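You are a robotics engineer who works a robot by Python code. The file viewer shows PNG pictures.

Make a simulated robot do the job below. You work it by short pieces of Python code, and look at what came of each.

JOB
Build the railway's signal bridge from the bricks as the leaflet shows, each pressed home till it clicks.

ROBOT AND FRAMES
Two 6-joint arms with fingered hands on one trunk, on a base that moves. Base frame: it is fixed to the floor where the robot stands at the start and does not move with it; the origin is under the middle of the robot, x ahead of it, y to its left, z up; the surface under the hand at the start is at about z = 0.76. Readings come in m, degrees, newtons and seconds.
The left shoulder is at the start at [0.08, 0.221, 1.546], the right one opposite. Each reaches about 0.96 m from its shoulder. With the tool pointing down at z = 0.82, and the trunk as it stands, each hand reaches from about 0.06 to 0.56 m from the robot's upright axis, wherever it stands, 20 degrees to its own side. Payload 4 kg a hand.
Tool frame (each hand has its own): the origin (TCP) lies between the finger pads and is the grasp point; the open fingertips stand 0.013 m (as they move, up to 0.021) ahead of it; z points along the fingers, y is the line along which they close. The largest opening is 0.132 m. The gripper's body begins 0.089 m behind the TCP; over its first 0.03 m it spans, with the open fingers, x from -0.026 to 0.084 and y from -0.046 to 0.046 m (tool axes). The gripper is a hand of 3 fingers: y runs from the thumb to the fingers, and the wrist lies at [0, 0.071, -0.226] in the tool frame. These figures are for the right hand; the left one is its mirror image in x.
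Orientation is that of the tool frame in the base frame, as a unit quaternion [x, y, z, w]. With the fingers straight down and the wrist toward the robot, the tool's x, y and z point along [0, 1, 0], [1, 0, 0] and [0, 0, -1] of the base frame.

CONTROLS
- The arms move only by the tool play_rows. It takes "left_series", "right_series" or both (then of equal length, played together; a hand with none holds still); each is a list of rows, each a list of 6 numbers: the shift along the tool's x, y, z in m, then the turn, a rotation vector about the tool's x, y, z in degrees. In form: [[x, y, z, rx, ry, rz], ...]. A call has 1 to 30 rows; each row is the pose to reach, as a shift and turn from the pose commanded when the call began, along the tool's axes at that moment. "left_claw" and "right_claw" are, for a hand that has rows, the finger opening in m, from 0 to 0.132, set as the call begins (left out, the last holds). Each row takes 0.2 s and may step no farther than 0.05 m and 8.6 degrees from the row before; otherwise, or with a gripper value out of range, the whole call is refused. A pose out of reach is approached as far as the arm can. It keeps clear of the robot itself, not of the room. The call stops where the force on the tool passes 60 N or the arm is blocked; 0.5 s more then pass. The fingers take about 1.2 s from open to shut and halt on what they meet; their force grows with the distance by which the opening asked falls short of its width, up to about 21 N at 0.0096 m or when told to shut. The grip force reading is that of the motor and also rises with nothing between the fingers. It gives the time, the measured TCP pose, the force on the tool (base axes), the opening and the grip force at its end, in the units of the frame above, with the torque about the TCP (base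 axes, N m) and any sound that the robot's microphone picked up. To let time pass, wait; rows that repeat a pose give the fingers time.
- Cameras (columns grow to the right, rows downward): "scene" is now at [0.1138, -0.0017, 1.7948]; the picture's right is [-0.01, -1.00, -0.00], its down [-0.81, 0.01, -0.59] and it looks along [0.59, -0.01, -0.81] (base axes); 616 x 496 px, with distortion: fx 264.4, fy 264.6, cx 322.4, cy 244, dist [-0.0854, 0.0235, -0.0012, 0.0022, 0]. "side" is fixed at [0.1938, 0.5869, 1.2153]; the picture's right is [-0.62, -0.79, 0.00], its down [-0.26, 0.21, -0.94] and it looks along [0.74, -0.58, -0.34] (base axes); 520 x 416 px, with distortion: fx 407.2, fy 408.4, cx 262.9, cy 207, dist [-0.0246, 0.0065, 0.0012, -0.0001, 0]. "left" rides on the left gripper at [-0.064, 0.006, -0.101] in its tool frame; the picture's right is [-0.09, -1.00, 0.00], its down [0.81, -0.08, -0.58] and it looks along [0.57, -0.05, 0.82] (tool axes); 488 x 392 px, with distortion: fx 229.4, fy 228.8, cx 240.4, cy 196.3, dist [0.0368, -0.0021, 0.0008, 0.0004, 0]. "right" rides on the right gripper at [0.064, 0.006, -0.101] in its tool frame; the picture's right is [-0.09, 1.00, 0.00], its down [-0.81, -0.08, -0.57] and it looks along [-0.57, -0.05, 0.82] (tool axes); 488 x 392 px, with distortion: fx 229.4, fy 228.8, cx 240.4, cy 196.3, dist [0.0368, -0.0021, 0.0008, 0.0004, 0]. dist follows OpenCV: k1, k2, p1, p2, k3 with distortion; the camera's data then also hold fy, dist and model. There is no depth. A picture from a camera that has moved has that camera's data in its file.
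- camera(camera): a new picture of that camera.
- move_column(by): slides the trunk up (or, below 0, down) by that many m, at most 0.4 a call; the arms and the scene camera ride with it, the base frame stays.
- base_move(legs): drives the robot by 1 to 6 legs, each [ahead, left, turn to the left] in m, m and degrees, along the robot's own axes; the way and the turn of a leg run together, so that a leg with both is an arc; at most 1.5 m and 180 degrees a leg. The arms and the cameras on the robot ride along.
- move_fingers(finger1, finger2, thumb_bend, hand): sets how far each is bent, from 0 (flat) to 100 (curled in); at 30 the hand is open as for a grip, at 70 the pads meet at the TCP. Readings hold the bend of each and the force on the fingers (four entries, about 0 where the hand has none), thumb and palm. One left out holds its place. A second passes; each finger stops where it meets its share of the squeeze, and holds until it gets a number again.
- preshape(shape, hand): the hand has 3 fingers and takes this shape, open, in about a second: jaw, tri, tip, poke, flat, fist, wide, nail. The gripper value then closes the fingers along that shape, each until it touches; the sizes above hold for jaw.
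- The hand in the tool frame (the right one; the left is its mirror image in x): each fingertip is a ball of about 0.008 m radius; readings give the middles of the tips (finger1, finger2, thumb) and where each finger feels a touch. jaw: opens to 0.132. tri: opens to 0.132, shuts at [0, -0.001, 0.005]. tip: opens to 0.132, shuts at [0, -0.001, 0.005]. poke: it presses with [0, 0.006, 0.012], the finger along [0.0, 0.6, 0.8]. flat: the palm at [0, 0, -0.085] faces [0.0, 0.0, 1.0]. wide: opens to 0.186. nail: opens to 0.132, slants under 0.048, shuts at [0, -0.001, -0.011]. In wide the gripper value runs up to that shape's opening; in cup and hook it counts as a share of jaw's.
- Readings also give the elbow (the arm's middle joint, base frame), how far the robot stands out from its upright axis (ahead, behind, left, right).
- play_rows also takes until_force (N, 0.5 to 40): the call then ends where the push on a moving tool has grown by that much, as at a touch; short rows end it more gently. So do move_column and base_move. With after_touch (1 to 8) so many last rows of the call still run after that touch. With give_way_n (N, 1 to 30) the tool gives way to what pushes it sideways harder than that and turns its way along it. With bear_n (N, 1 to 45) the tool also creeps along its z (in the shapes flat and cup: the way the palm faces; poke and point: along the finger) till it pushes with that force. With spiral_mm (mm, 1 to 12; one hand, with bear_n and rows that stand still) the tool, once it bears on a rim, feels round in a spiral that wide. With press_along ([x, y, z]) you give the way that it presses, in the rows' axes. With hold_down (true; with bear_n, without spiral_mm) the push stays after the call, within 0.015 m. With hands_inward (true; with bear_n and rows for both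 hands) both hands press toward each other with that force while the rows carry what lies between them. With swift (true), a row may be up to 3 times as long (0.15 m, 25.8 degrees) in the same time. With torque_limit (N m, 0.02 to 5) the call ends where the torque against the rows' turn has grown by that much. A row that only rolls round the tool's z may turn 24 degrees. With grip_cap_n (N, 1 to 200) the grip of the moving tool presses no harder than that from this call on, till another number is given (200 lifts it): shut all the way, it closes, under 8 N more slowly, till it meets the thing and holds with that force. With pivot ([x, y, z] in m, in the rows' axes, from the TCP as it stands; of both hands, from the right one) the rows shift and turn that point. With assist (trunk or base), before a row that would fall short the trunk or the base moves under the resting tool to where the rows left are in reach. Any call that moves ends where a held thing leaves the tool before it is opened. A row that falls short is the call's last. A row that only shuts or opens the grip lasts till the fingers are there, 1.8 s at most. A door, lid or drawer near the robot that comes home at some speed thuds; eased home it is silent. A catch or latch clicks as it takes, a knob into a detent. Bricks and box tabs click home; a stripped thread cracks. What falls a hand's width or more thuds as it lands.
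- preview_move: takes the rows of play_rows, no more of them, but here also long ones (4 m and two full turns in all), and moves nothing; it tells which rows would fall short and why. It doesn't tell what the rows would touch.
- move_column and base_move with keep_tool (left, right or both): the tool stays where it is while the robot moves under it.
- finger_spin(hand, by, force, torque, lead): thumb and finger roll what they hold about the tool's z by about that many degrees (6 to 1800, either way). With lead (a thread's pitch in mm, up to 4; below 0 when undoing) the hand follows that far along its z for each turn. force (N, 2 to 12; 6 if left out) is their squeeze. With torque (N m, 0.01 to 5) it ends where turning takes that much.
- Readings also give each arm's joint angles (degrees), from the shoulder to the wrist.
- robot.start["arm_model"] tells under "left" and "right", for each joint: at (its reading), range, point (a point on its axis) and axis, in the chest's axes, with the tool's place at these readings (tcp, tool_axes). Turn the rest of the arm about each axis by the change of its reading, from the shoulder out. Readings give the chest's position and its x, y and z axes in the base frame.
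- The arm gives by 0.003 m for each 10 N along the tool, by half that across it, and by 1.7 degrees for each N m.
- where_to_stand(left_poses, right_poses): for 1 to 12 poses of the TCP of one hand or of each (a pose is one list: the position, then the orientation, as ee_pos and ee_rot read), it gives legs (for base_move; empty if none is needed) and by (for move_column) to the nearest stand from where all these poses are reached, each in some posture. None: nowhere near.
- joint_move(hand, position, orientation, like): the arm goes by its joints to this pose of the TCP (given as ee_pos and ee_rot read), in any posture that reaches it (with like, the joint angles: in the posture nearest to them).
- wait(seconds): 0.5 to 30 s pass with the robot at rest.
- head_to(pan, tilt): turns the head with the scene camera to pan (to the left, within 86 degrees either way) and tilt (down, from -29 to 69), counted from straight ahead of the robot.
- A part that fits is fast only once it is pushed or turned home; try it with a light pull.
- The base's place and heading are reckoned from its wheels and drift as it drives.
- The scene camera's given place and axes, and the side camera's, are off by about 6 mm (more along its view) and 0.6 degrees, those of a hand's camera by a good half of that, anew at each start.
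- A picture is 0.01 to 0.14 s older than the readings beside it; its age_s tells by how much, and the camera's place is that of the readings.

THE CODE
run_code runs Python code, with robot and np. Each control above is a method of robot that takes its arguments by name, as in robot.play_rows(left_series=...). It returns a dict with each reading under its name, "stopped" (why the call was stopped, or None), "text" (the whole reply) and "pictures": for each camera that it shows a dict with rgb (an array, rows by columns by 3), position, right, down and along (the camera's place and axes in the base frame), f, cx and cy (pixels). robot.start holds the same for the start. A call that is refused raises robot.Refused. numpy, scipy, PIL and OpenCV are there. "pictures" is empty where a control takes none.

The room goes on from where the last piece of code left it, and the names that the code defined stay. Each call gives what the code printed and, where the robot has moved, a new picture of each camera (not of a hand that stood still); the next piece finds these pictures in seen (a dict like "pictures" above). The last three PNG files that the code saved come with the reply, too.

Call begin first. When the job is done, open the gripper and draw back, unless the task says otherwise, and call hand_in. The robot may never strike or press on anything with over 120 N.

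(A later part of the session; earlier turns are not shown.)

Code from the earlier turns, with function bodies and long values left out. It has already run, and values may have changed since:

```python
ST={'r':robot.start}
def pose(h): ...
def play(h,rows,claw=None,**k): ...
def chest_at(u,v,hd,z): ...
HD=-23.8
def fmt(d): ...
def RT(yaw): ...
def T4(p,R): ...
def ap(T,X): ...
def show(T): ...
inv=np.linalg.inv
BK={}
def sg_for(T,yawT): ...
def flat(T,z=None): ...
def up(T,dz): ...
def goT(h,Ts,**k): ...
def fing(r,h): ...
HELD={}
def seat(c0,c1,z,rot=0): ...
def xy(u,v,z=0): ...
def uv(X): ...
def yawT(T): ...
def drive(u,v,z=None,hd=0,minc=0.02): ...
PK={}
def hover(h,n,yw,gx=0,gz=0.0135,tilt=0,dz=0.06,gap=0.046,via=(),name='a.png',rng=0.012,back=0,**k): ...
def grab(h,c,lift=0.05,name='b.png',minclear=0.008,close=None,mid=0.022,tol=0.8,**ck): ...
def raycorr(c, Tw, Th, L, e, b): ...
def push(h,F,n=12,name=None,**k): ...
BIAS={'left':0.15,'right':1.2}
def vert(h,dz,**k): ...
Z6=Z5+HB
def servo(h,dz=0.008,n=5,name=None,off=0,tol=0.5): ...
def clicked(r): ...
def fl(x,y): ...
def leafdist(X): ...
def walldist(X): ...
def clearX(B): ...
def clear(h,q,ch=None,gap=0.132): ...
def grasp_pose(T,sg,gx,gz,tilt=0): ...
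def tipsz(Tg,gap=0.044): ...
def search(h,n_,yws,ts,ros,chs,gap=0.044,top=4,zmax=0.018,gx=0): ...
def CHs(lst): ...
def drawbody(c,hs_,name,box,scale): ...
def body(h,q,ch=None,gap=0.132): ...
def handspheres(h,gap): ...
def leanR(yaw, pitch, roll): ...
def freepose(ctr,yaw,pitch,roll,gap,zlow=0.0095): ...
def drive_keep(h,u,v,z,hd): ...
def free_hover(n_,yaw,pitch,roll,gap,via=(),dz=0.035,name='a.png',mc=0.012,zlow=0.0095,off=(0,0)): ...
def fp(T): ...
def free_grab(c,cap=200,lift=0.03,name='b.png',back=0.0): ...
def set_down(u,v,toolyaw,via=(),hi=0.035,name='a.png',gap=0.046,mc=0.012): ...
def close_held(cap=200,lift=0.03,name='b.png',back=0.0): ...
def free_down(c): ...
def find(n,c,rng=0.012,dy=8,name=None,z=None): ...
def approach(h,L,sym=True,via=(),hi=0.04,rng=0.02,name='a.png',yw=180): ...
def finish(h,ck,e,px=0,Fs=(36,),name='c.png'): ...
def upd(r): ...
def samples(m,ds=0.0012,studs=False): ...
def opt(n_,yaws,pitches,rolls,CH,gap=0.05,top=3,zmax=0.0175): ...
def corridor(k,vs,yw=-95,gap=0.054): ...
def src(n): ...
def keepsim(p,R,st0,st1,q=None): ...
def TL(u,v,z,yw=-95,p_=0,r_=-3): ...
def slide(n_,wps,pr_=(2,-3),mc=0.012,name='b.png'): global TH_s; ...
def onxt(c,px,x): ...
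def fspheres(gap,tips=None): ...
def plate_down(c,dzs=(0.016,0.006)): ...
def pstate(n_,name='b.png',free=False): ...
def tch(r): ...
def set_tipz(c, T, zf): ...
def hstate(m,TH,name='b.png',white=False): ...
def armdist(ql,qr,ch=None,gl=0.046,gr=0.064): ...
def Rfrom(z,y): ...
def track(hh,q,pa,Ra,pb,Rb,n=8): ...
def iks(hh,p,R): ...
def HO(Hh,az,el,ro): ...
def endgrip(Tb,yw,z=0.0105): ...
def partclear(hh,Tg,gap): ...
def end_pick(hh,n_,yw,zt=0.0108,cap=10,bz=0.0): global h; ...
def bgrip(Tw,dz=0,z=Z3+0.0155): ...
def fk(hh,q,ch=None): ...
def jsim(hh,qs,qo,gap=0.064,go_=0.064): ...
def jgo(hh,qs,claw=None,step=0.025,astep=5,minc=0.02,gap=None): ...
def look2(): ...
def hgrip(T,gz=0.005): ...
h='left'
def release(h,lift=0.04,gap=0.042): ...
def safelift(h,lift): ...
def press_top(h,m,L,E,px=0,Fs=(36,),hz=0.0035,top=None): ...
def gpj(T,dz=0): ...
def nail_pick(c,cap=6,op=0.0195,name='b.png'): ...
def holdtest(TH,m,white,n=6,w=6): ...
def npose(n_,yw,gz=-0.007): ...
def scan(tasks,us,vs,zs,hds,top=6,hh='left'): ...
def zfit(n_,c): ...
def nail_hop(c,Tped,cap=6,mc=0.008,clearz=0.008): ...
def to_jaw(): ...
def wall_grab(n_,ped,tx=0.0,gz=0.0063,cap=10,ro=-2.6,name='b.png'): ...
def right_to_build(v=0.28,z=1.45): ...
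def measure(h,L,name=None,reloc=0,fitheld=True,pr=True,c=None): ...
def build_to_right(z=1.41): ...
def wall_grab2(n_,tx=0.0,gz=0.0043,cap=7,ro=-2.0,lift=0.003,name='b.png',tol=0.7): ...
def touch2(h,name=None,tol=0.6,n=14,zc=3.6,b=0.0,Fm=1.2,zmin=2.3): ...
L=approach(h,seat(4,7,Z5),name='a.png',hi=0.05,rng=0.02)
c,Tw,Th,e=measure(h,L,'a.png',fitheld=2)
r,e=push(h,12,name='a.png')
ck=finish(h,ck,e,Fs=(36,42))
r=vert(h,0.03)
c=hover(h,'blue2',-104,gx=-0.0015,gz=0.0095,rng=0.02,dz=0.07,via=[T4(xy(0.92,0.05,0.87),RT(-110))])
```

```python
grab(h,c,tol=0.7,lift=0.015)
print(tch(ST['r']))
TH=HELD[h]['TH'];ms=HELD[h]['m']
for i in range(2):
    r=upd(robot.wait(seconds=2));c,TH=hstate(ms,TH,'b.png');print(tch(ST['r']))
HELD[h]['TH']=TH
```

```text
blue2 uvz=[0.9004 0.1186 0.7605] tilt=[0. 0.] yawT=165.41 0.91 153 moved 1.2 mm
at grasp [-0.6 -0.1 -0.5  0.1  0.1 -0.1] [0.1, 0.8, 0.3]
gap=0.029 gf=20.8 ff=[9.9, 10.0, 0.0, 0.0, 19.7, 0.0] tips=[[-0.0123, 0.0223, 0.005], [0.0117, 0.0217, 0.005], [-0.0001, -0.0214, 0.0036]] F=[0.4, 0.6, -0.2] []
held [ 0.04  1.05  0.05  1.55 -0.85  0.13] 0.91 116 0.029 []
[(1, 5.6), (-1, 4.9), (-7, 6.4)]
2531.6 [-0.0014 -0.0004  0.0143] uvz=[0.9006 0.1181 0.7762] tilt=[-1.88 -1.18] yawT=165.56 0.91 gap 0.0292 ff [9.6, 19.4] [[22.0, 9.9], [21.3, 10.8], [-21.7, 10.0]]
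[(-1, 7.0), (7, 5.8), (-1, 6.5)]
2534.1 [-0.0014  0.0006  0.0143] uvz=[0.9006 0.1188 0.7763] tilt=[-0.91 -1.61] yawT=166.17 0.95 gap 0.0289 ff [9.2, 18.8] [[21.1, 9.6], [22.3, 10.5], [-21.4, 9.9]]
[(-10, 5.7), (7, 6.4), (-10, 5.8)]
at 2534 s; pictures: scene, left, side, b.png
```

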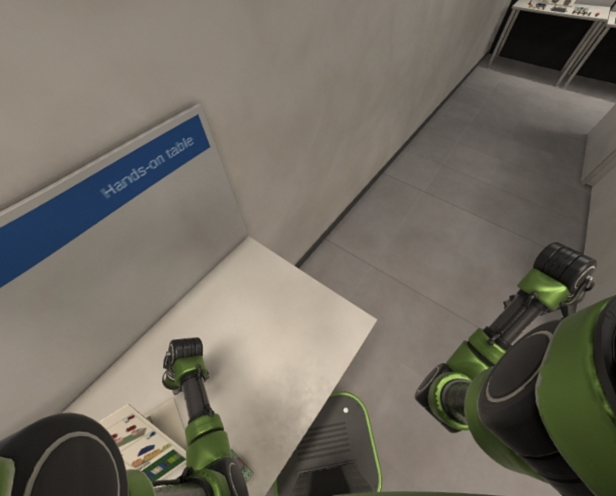

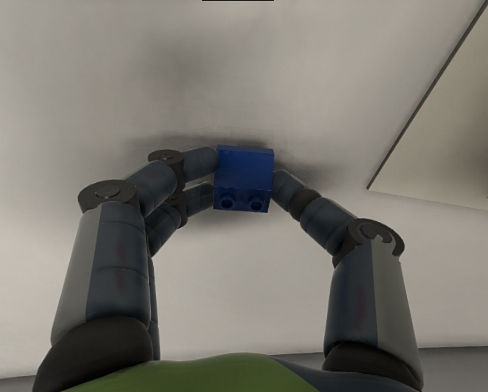

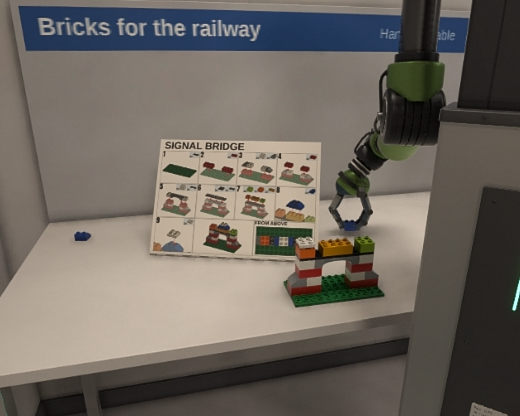

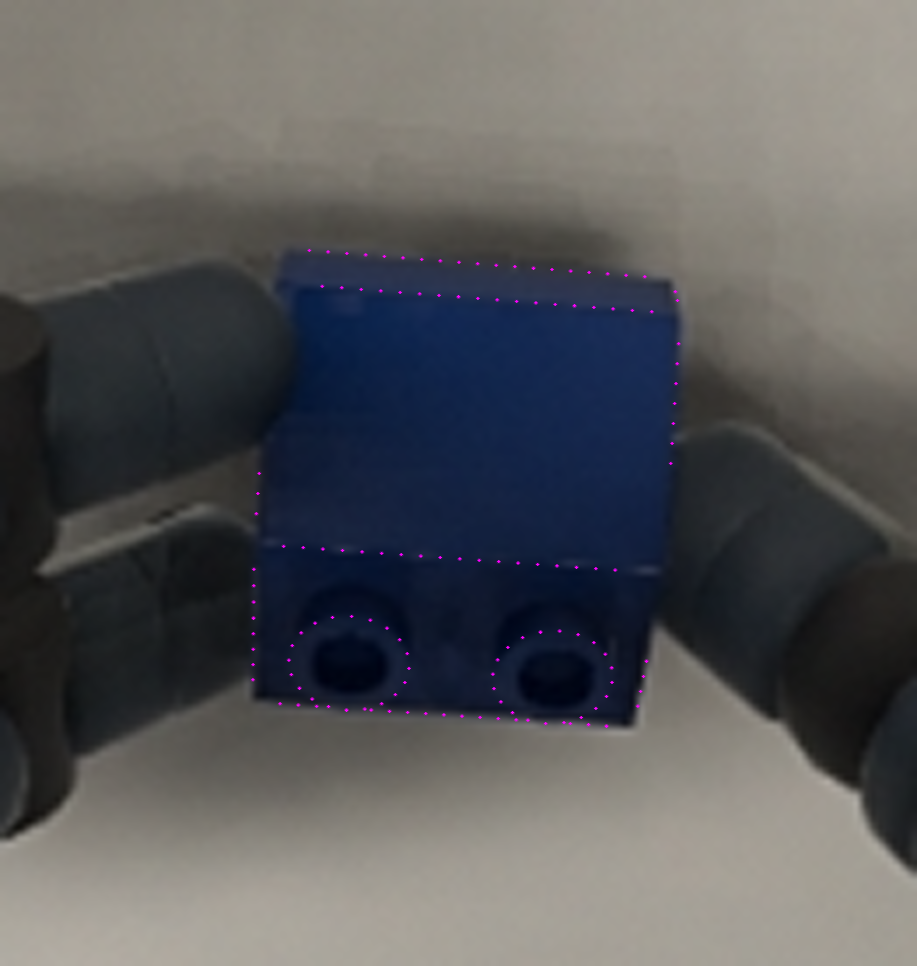

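```python
r=vert(h,0.04);goT(h,[T4(xy(0.91,0.04,0.87),RT(-115))])
right_to_build(0.32,1.49)
L=approach(h,seat(4,5,Z6,180),sym=False,name='a.png',hi=0.04,rng=0.025)
c,Tw,Th,e=measure(h,L,'a.png',fitheld=2);print(ST['r'][h+'_joint angles'],tch(ST['r']))
```

```text
stand (array([0.2035, 0.084 ]), -74.1) 1.4976
stand (array([0.1597, 0.3106]), -26.2) 1.497
[0.6364 0.4172 0.9597] -128.31147894283137
err [-0.37 -2.52 41.4  -0.23  0.4  -0.09] inl 0.84 821 0.94 zpl 0.7598 F [-0.19, -0.01, 0.16]
map shift [-3.6 -2.4  0.   0.   0.   0. ]
err [-0.12 -2.44 41.6  -0.08  0.18 -0.28] inl 0.84 818 0.9 zpl 0.7598 F [-0.14, -0.25, -0.29]
[-35.3, 3.1, 0.0, 97.5, -18.9, -65.8, -146.8] [(-9, 4.3), (7, 6.3), (-6, 5.8)]
at 2552 s; pictures: scene, right, left, side, a.png
```

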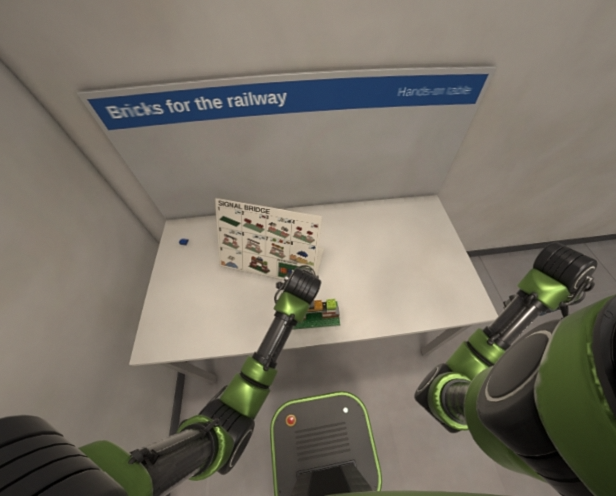

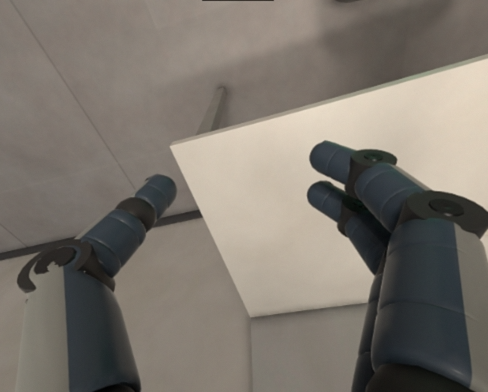

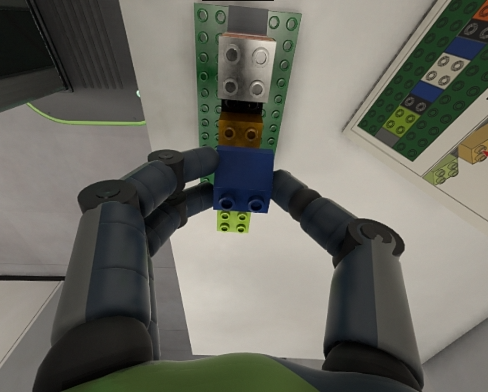

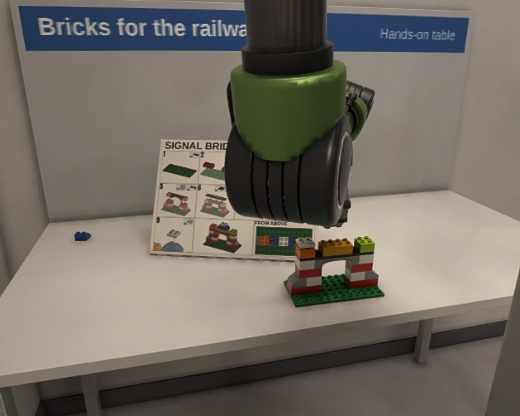

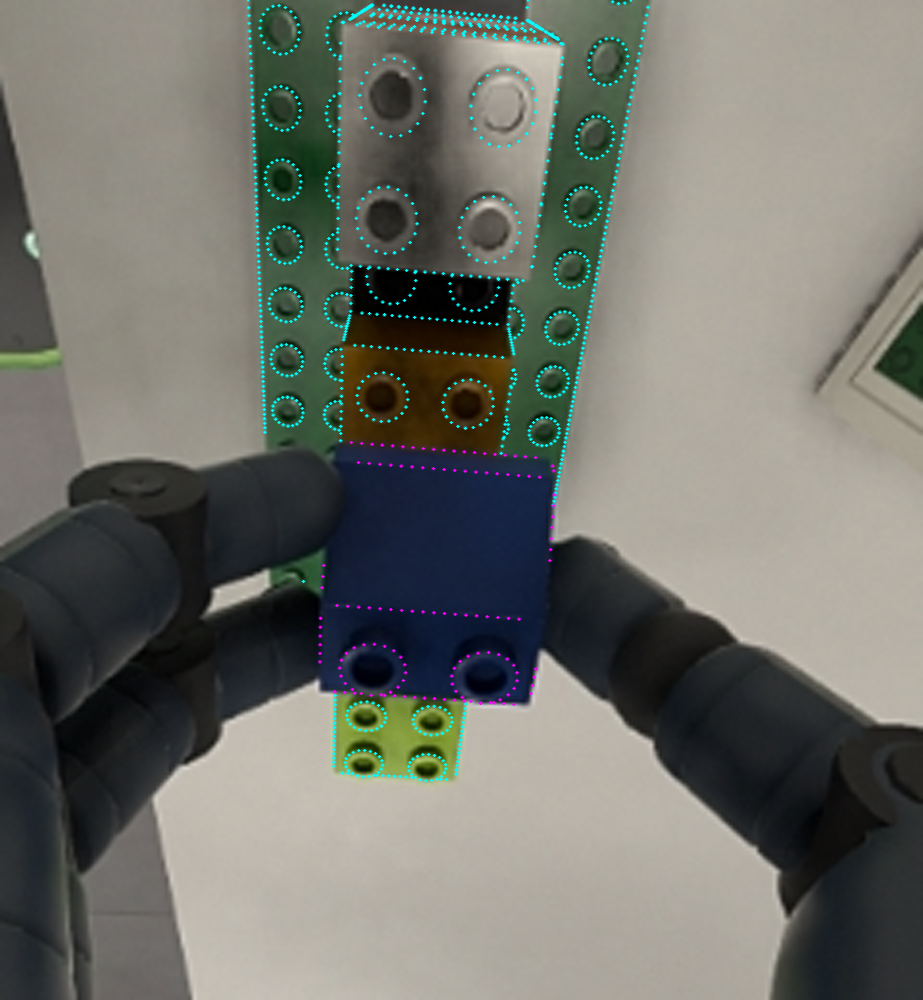

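```python
e=servo(h,0.02,n=3,tol=0.7);e=servo(h,0.008,n=3,tol=0.6)
c,Tw,Th,e=measure(h,L,fitheld=2)
e,Fz=touch2(h,b=BIAS[h],Fm=2.0,tol=0.5,zmin=1.8)
c,Tw,Th,e=measure(h,L,'a.png',fitheld=2);print(raycorr(c,Tw,Th,L,e,np.clip(e[2]-3.3,-1.5,1.5)))
```

```text
err [-0.19 -2.45 41.54 -0.07  0.17 -0.28] inl 0.83 810 0.91 zpl 0.7599 F [-0.14, -0.3, -0.12]
err [-0.72  0.01 20.61  0.2  -0.12 -0.01] inl 0.82 839 0.83 zpl 0.7616 F [0.1, 0.26, -0.26]
err [-0.15 -0.05 20.36  0.2  -0.1  -0.01] inl 0.81 815 0.86 zpl 0.7614 F [0.0, 0.19, -0.15]
err [-0.15 -0.08 20.39  0.2  -0.1   0.02] inl 0.81 830 0.82 zpl 0.7607 F [-0.47, 0.22, -0.17]
err [-0.37 -0.7   6.88 -0.3  -0.15 -0.04] inl 0.8 846 0.89 zpl 0.7603 F [-0.18, 0.15, -0.11]
err [-0.12  0.52  8.41  0.35  0.27 -0.08] inl 0.83 859 0.88 zpl 0.7608 F [-0.55, 0.27, -0.41]
err [-0.09  0.55  8.36  0.66 -0.13 -0.13] inl 0.84 865 0.89 zpl 0.7608 F [0.28, 0.35, -0.05]
(0.17 0.41 6.5|0.4) (0.17 0.40 6.5|0.6) (0.51 0.38 5.8|0.3) (0.03 0.19 4.3|-0.1) (0.34 0.06 3.6|0.4) (-0.29 0.29 2.7|1.0) (-0.26 0.30 2.5|1.1) (-0.37 0.27 2.0|3.7)
touch [-0.37  0.27  2.03  0.56 -0.22  0.02] F 3.7
err [ 0.14  0.28  2.74  0.72 -0.96 -0.07] inl 0.83 861 0.88 zpl 0.7604 F [-0.8, -0.54, 3.22]
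[0.4666 0.3018]
at 2573 s; pictures: scene, left, side, a.png
```

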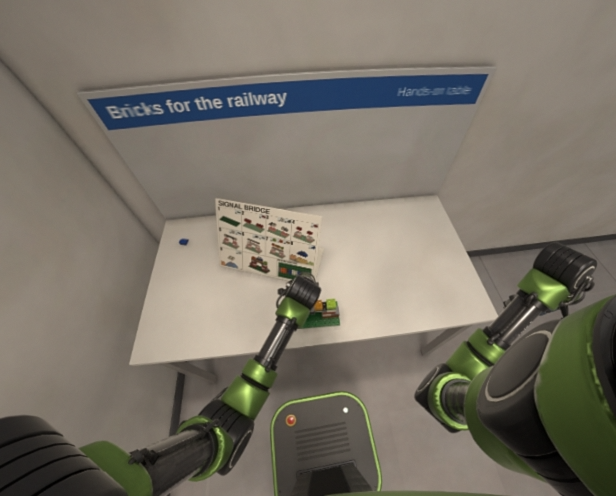

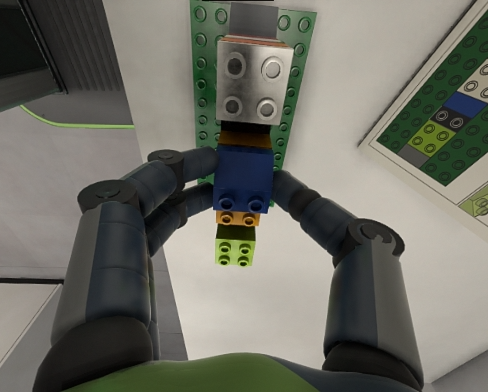

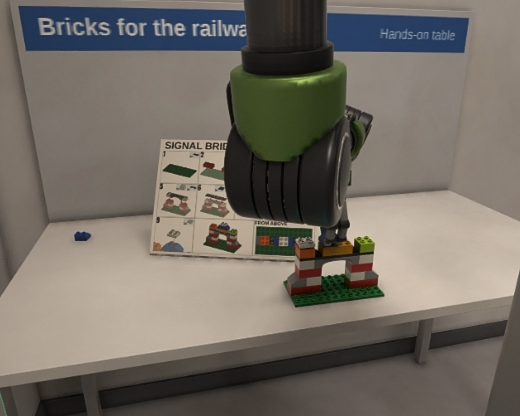

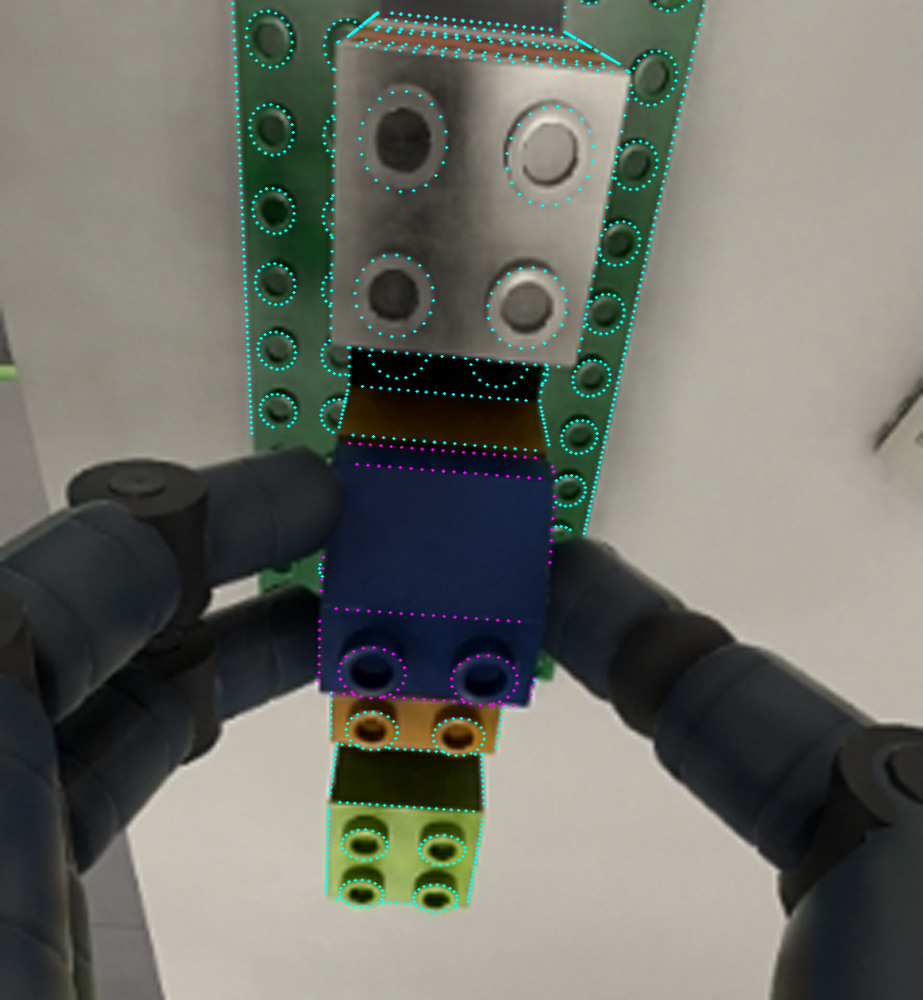

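```python
r,e=push(h,18,name='a.png');ck=clicked(r);print(ck)
if ck:finish(h,ck,e)
```

```text
>> 2575.2 heard: click
push 18 ['heard: click'] [-0.48, 1.78, 14.85] 0.0321
err [-0.5   0.39 -0.74  0.19 -1.22 -0.09] inl 0.83 867 0.94 zpl 0.7603 F [-0.22, 2.57, 17.51]
True
released at 2.49 [] [-0.08, -0.35, 0.53] 0.0417 [0.0, 0.0, 0.0, 0.0, 0.0, 0.0]
seat err [-0.35  0.12 -0.96 -0.41 -1.21 -0.09] inl 0.84 0.88 123
placed blue2 18 plate from start 7.2 mm
at 2585 s; pictures: scene, left, side, a.png, c.png
```

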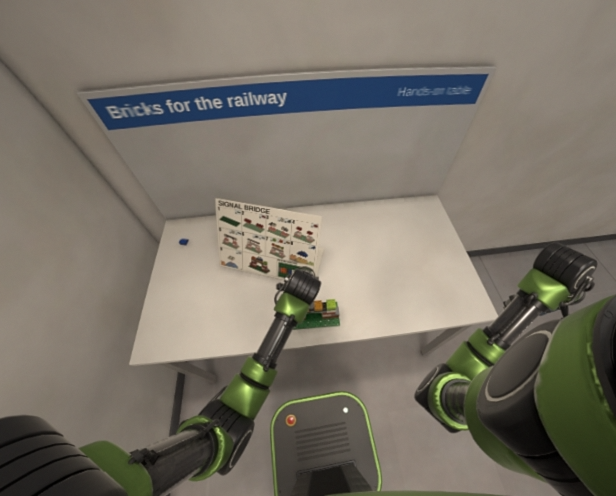

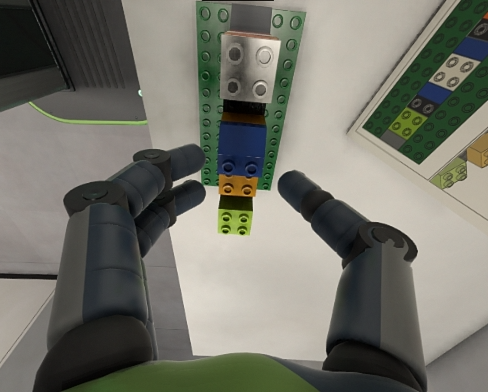

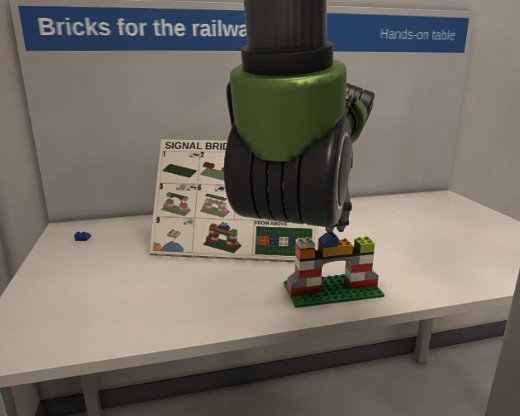

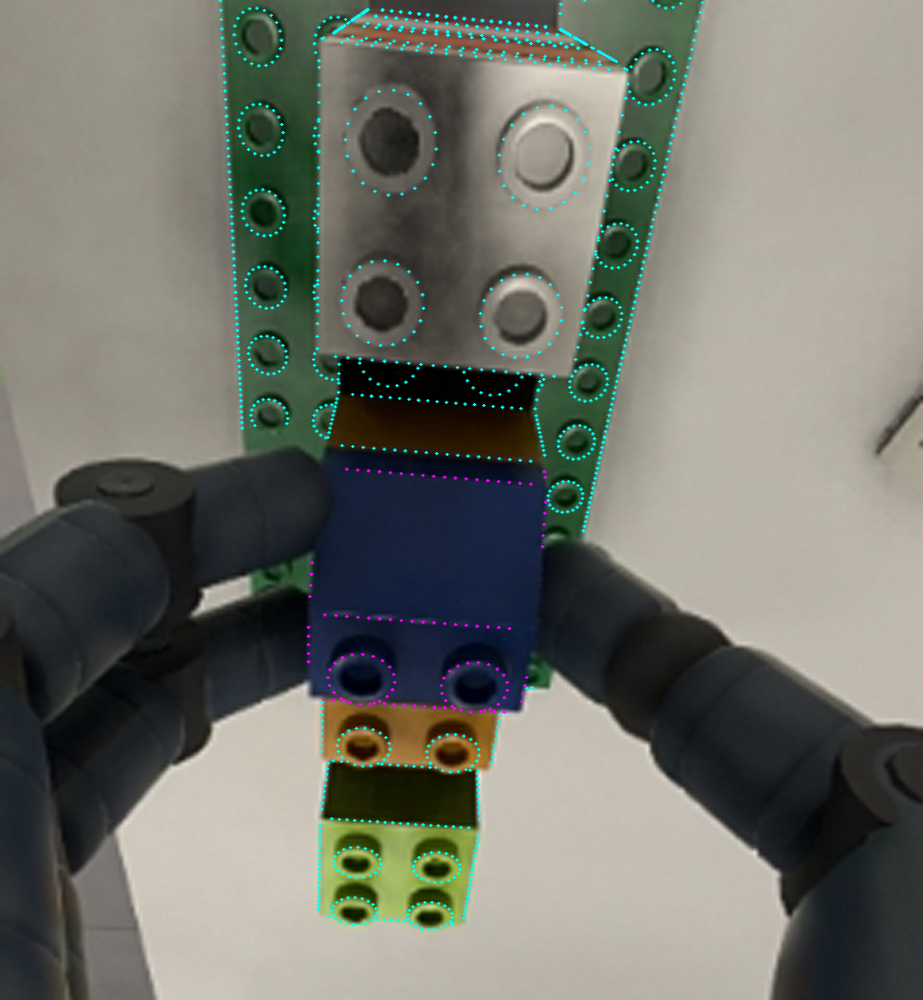

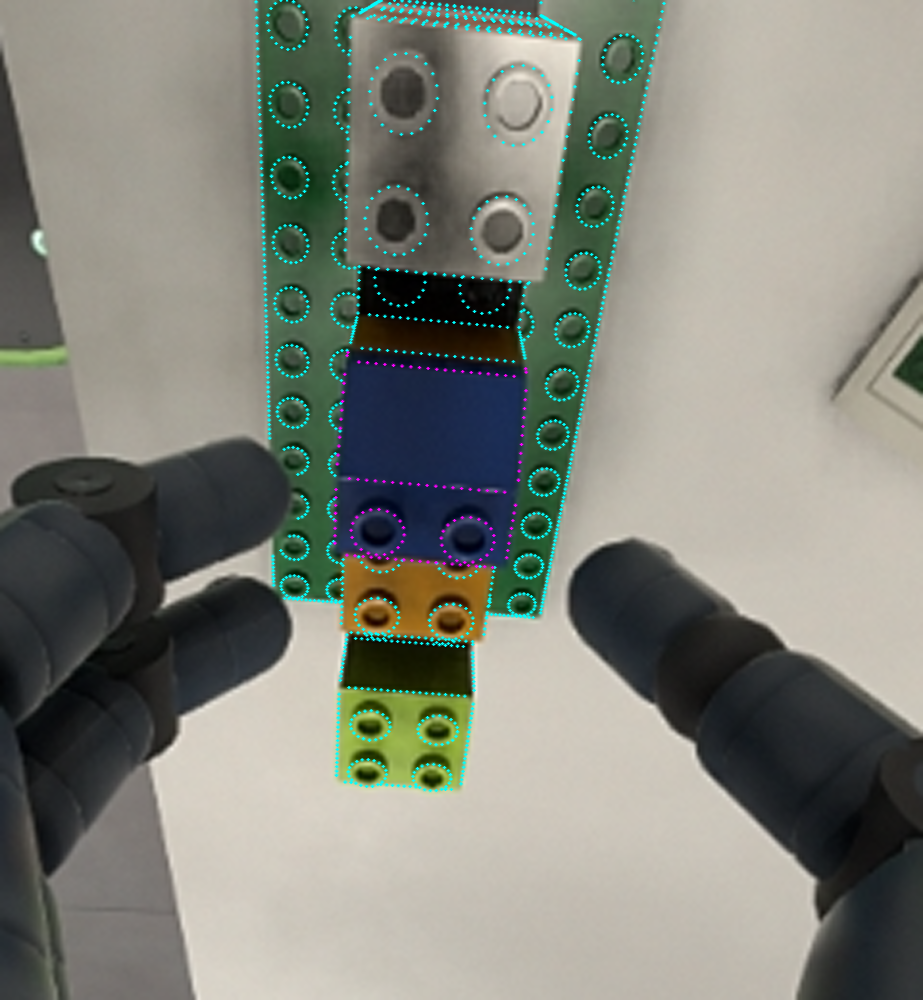

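```python
T=flat(BK['blue1']['T']);Tg=grasp_pose(T,sg_for(T,-106),0.0005,0.009);print(yawT(Tg),show(T),sg_for(T,-106))
res=scan([('blue1',Tg,'jaw'),('blue1',up(Tg,0.07),'jaw')],[0.30,0.34,0.38],[0.45,0.5,0.56],[1.36,1.40,1.44],[0,10,20],top=0)
for a in res[:14]:
    cr=clear('right',ST['r']['right_joint angles'],chest_at(a[1],a[2],HD+a[4],a[3]),0.07);print(a[1:6],fmt(a[6]),'| right',fmt(cr))
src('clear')
```

```text
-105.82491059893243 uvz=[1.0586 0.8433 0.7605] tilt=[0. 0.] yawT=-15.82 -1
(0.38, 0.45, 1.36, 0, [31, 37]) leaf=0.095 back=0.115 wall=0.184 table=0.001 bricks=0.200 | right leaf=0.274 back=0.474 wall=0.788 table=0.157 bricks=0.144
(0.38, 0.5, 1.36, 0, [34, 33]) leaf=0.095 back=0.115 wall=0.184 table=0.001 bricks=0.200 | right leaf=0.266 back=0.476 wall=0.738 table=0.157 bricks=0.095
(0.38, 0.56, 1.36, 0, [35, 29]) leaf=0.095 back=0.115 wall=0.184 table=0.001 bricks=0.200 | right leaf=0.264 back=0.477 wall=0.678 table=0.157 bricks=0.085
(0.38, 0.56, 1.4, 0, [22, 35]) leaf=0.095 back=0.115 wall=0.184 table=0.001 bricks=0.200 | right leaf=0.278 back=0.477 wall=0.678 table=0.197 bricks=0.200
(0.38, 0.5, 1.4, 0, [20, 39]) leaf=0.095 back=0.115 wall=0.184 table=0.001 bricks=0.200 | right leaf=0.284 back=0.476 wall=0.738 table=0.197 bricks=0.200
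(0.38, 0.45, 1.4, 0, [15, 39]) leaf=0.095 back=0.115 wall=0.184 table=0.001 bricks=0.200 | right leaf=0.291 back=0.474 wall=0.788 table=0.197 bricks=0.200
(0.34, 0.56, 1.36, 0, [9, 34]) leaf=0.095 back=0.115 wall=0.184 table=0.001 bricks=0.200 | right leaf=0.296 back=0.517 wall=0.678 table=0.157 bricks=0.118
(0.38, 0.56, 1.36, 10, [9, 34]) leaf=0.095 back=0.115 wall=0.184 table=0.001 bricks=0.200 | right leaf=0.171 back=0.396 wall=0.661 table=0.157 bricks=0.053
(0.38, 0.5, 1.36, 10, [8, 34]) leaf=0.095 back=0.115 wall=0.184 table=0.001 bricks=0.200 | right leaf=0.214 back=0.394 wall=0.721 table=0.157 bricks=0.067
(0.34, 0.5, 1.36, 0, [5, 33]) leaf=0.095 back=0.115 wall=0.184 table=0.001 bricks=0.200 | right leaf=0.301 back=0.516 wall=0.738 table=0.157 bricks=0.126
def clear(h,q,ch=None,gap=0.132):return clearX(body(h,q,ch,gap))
at 2585 s; pictures: none, as the robot has not moved
```

```python
r=vert(h,0.03);goT(h,[T4(xy(0.63,0.42,0.99),RT(-160)),T4(xy(0.62,0.60,0.99),RT(-120))])
drive(0.38,0.52,1.38,0);print(uv(pose(h)[0]))
c=hover(h,'blue1',-106,gx=0.0005,gz=0.009,rng=0.025,dz=0.07,via=[T4(xy(0.95,0.84,0.87),RT(-108))])
print(ST['r'][h+'_joint angles'],PK[h])
```

```text
stand (array([0.3857, 0.5224]), -28.3) 1.3807
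[0.8491 0.8029 0.8731]
blue1 uvz=[1.0575 0.8457 0.7605] tilt=[0. 0.] yawT=-15.07 0.97 176 moved 2.7 mm
[2.8, 32.1, 0.0, 62.4, -38.1, -81.5, -107.3] {'n': 'blue1', 'sg': -1, 'gx': 0.0005, 'gz': 0.009, 'tilt': 0, 'gap': 0.046}
at 2597 s; pictures: scene, right, left, side, a.png
```

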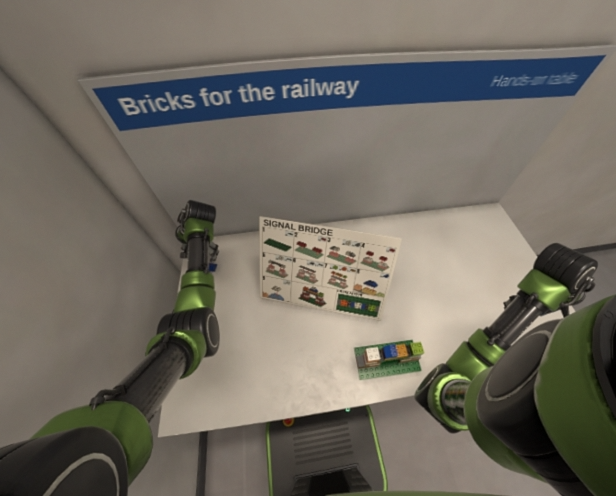

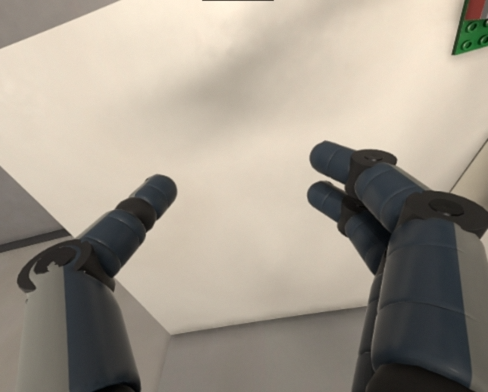

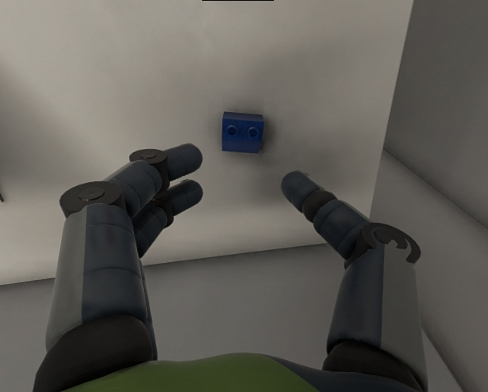

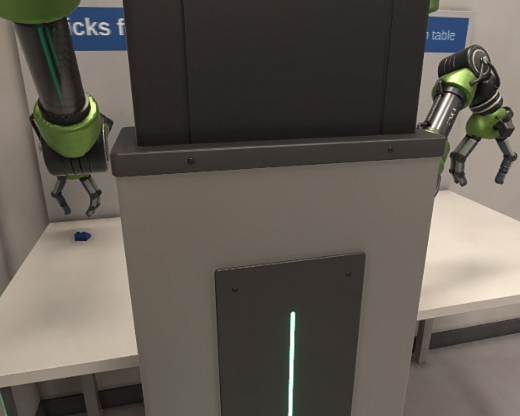

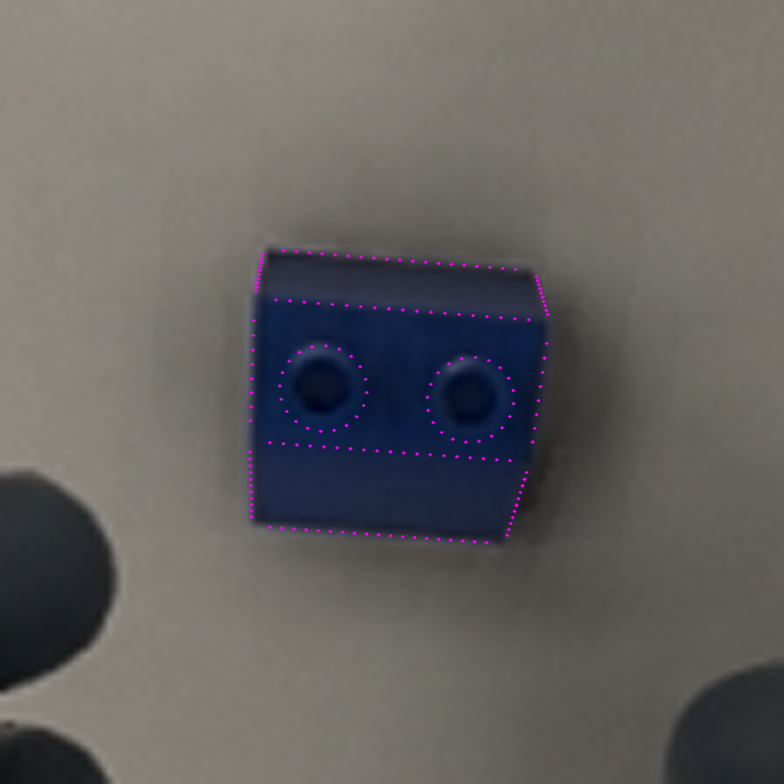

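```python
PK[h].update(gx=0.0002,gz=0.0089)
grab(h,c,tol=0.6,lift=0.008)
TH=HELD[h]['TH'];ms=HELD[h]['m']
for i in range(4):
    r=upd(robot.wait(seconds=3));c,TH=hstate(ms,TH,'b.png');print(tch(ST['r']),ap(inv(TH),np.array(ST['r'][h+'_fingertips']))[:,0].round(4))
HELD[h]['TH']=TH
```

```text
blue1 uvz=[1.0573 0.845  0.7605] tilt=[0. 0.] yawT=-15.47 0.84 176 moved 0.8 mm
at grasp [-0.3  1.3  0.1 -0.1 -0.   0.1] [0.4, -0.2, 2.5]
gap=0.0285 gf=21.0 ff=[10.5, 10.8, 0.0, 0.1, 19.5, 0.1] tips=[[-0.0119, 0.0221, 0.0057], [0.0121, 0.0214, 0.0047], [-0.0001, -0.0198, 0.0026]] F=[-0.2, 0.5, 2.0] []
held [ 1.49  1.16  0.92  1.31  0.13 -0.43] 0.86 131 0.0285 []
2608.9 [-0.0008  0.0008  0.0138] uvz=[1.0585 0.8437 0.7677] tilt=[1.24 0.02] yawT=-15.42 0.91 gap 0.0285 ff [9.6, 19.2] [[-21.4, 8.5], [-20.7, 9.4], [21.7, 10.4]]
[(-6, 5.1), (15, 3.7), (3, 5.7)] [-0.0128  0.0112 -0.0011]
2612.4 [-0.0005  0.0006  0.0132] uvz=[1.0582 0.8438 0.7683] tilt=[0.96 0.03] yawT=-15.40 0.93 gap 0.0285 ff [10.0, 19.8] [[-21.5, 7.8], [-20.9, 8.8], [21.6, 9.9]]
[(-3, 5.6), (5, 5.2), (1, 6.4)] [-0.0125  0.0115 -0.0008]
2615.9 [-0.0005  0.0006  0.0132] uvz=[1.0582 0.8438 0.7683] tilt=[0.71 0.1 ] yawT=-15.45 0.93 gap 0.0285 ff [9.9, 19.8] [[-21.5, 7.7], [-20.9, 8.7], [21.6, 10.0]]
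[(-4, 4.6), (0, 5.8), (-5, 5.6)] [-0.0125  0.0115 -0.0008]
2619.5 [-0.0006 -0.0004  0.0136] uvz=[1.0585 0.8445 0.7679] tilt=[-0.45 -0.03] yawT=-15.30 0.96 gap 0.0277 ff [9.6, 19.2] [[-21.7, 8.0], [-21.7, 8.7], [22.4, 10.2]]
[(-12, 4.9), (2, 5.8), (6, 6.2)] [-0.013   0.0109 -0.0006]
at 2619 s; pictures: scene, left, side, b.png
```

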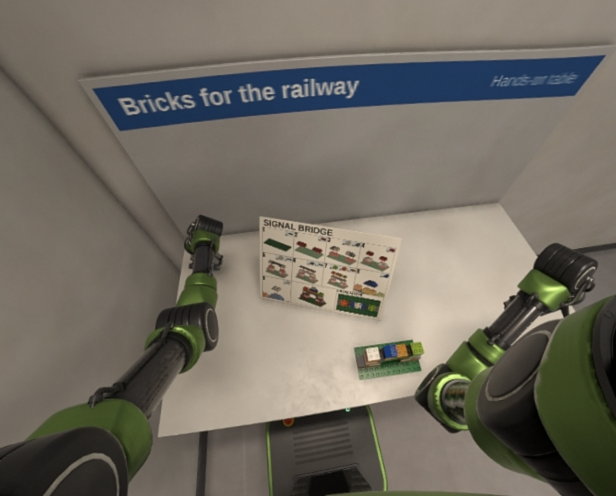

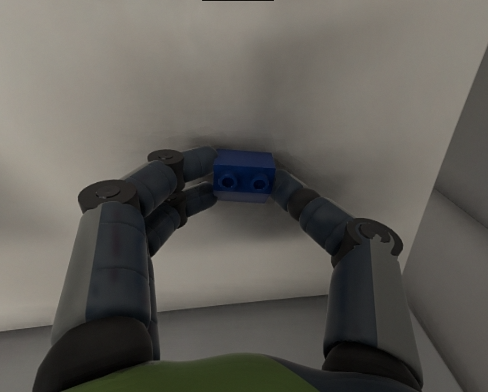

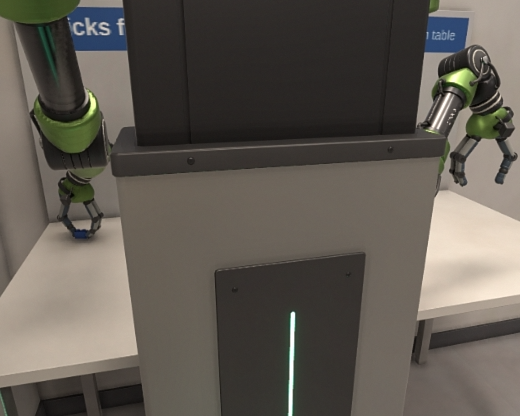

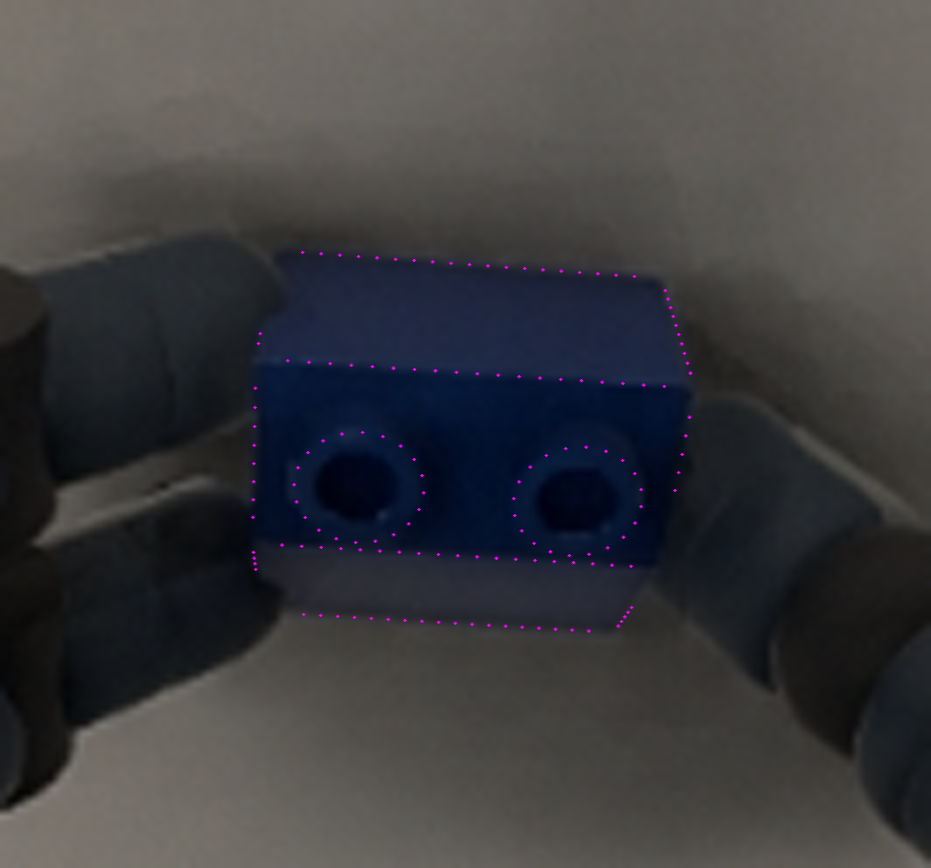

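```python
r=play(h,[[0]*6]*6,0.0,grip_cap_n=4);print(fing(r,h))
for i in range(3):
    r=upd(robot.wait(seconds=2));c,TH=hstate(ms,TH,'b.png');print(tch(ST['r']),ap(inv(TH),np.array(ST['r'][h+'_fingertips']))[:,0].round(4))
HELD[h]['TH']=TH
```

```text
gap=0.0283 gf=4.4 ff=[2.0, 2.2, 0.1, 0.0, 4.3, 0.0] tips=[[-0.0118, 0.0217, 0.005], [0.012, 0.021, 0.005], [-0.0005, -0.0226, 0.0033]] F=[-0.5, 0.2, 0.0]
2623.4 [-0.0006 -0.0007  0.0142] uvz=[1.0586 0.8445 0.7672] tilt=[-1.44 -0.34] yawT=-15.36 0.96 gap 0.0283 ff [2.1, 4.1] [[-22.2, 8.7], [-21.6, 8.5], [22.0, 11.5]]
[(5, 6.3), (0, 6.4), (7, 6.9)] [-0.0126  0.0112 -0.001 ]
2625.9 [-0.0005  0.0006  0.014 ] uvz=[1.0583 0.8438 0.7674] tilt=[ 0.76 -0.48] yawT=-15.77 0.94 gap 0.0283 ff [2.0, 3.9] [[-22.1, 8.3], [-22.6, 9.4], [22.8, 9.8]]
[(-9, 6.1), (3, 7.3), (-3, 7.5)] [-0.0117  0.0111 -0.0004]
2628.4 [-0.0004  0.0007  0.0139] uvz=[1.0583 0.8439 0.7675] tilt=[ 1.57 -0.43] yawT=-15.49 0.94 gap 0.0283 ff [2.0, 3.9] [[-22.0, 8.5], [-22.7, 9.7], [22.8, 9.4]]
[(-14, 6.3), (6, 7.3), (8, 7.3)] [-0.0118  0.011  -0.0002]
at 2628 s; pictures: scene, side, b.png
```

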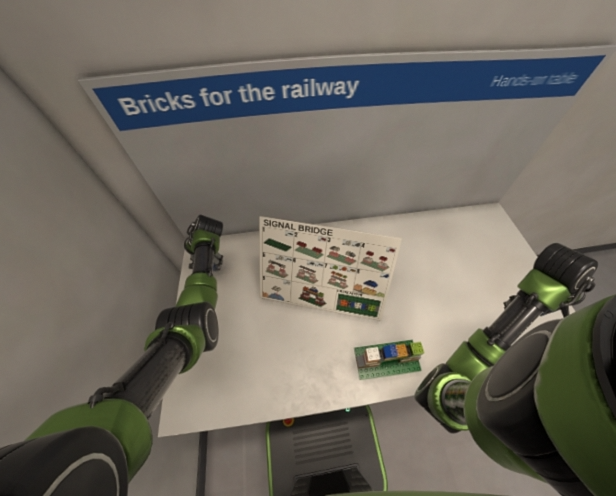

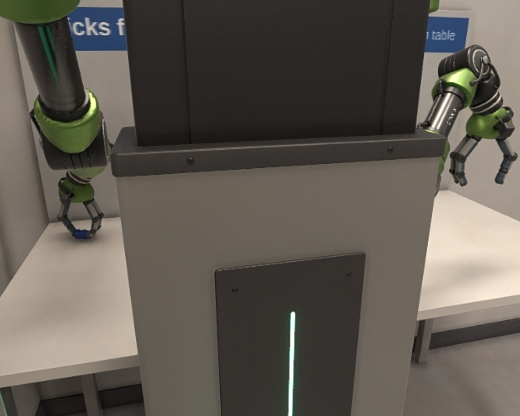

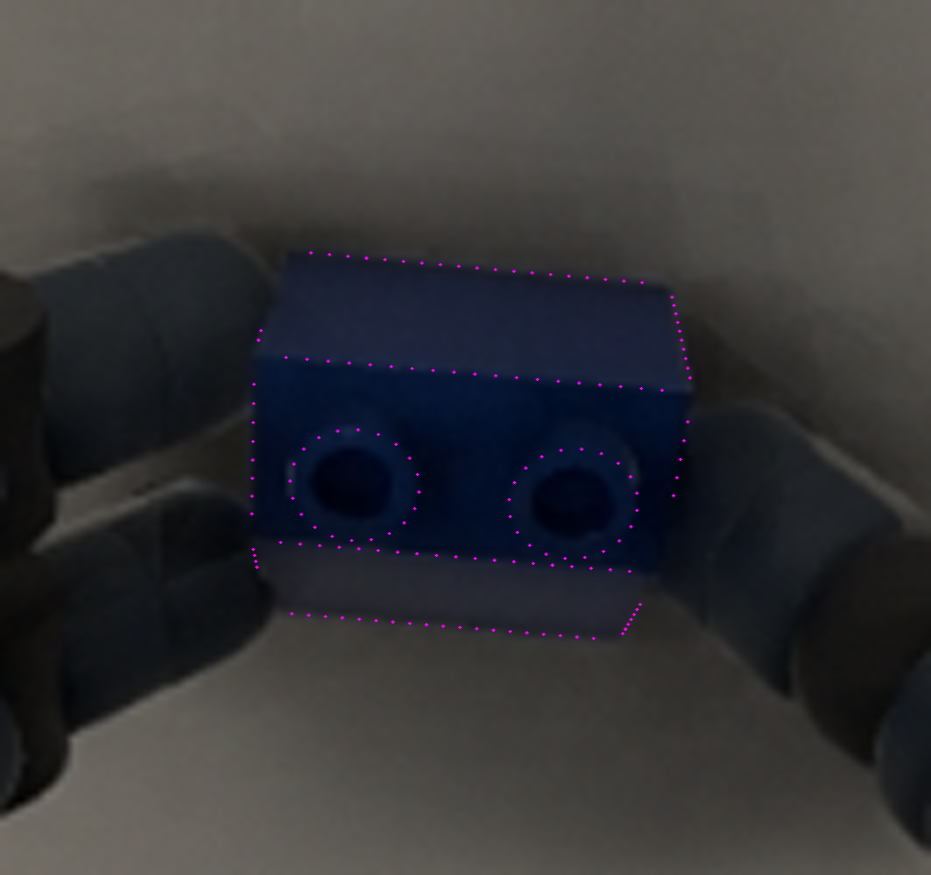

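```python
for i in range(4):
    r=upd(robot.wait(seconds=4));c,TH=hstate(ms,TH,'b.png');print(tch(ST['r']),ap(inv(TH),np.array(ST['r'][h+'_fingertips']))[:,0].round(4))
HELD[h]['TH']=TH
```

```text
2632.9 [-0.0007  0.0002  0.014 ] uvz=[1.0583 0.8442 0.7675] tilt=[1.06 0.77] yawT=-15.57 0.97 gap 0.0293 ff [2.6, 4.2] [[-22.8, 9.1], [-23.0, 9.7], [22.4, 9.6]]
[(-4, 6.2), (5, 7.7), (-3, 7.2)] [-0.0127  0.0109 -0.0004]
2637.5 [-0.0007 -0.0007  0.0139] uvz=[1.0589 0.8447 0.7675] tilt=[-0.43 -0.79] yawT=-15.17 0.98 gap 0.0304 ff [1.8, 3.6] [[-23.6, 8.8], [-23.0, 10.3], [21.9, 10.6]]
[(-6, 7.6), (5, 7.6), (3, 6.4)] [-0.013   0.0111 -0.001 ]
2642.0 [-0.0006 -0.0003  0.0137] uvz=[1.0585 0.8444 0.7678] tilt=[-0.35 -0.04] yawT=-15.70 0.94 gap 0.0301 ff [2.1, 3.7] [[-23.3, 8.4], [-22.3, 9.1], [22.3, 10.3]]
[(0, 7.8), (2, 6.6), (2, 6.3)] [-0.0126  0.0116 -0.0011]
2646.5 [-0.0007  0.      0.014 ] uvz=[1.0584 0.8442 0.7675] tilt=[0.08 0.56] yawT=-15.50 0.96 gap 0.0299 ff [2.1, 3.8] [[-22.8, 8.8], [-23.5, 9.5], [22.6, 10.4]]
[(3, 6.8), (5, 7.6), (3, 6.7)] [-0.0124  0.0111 -0.0011]
at 2646 s; pictures: scene, side, b.png
```

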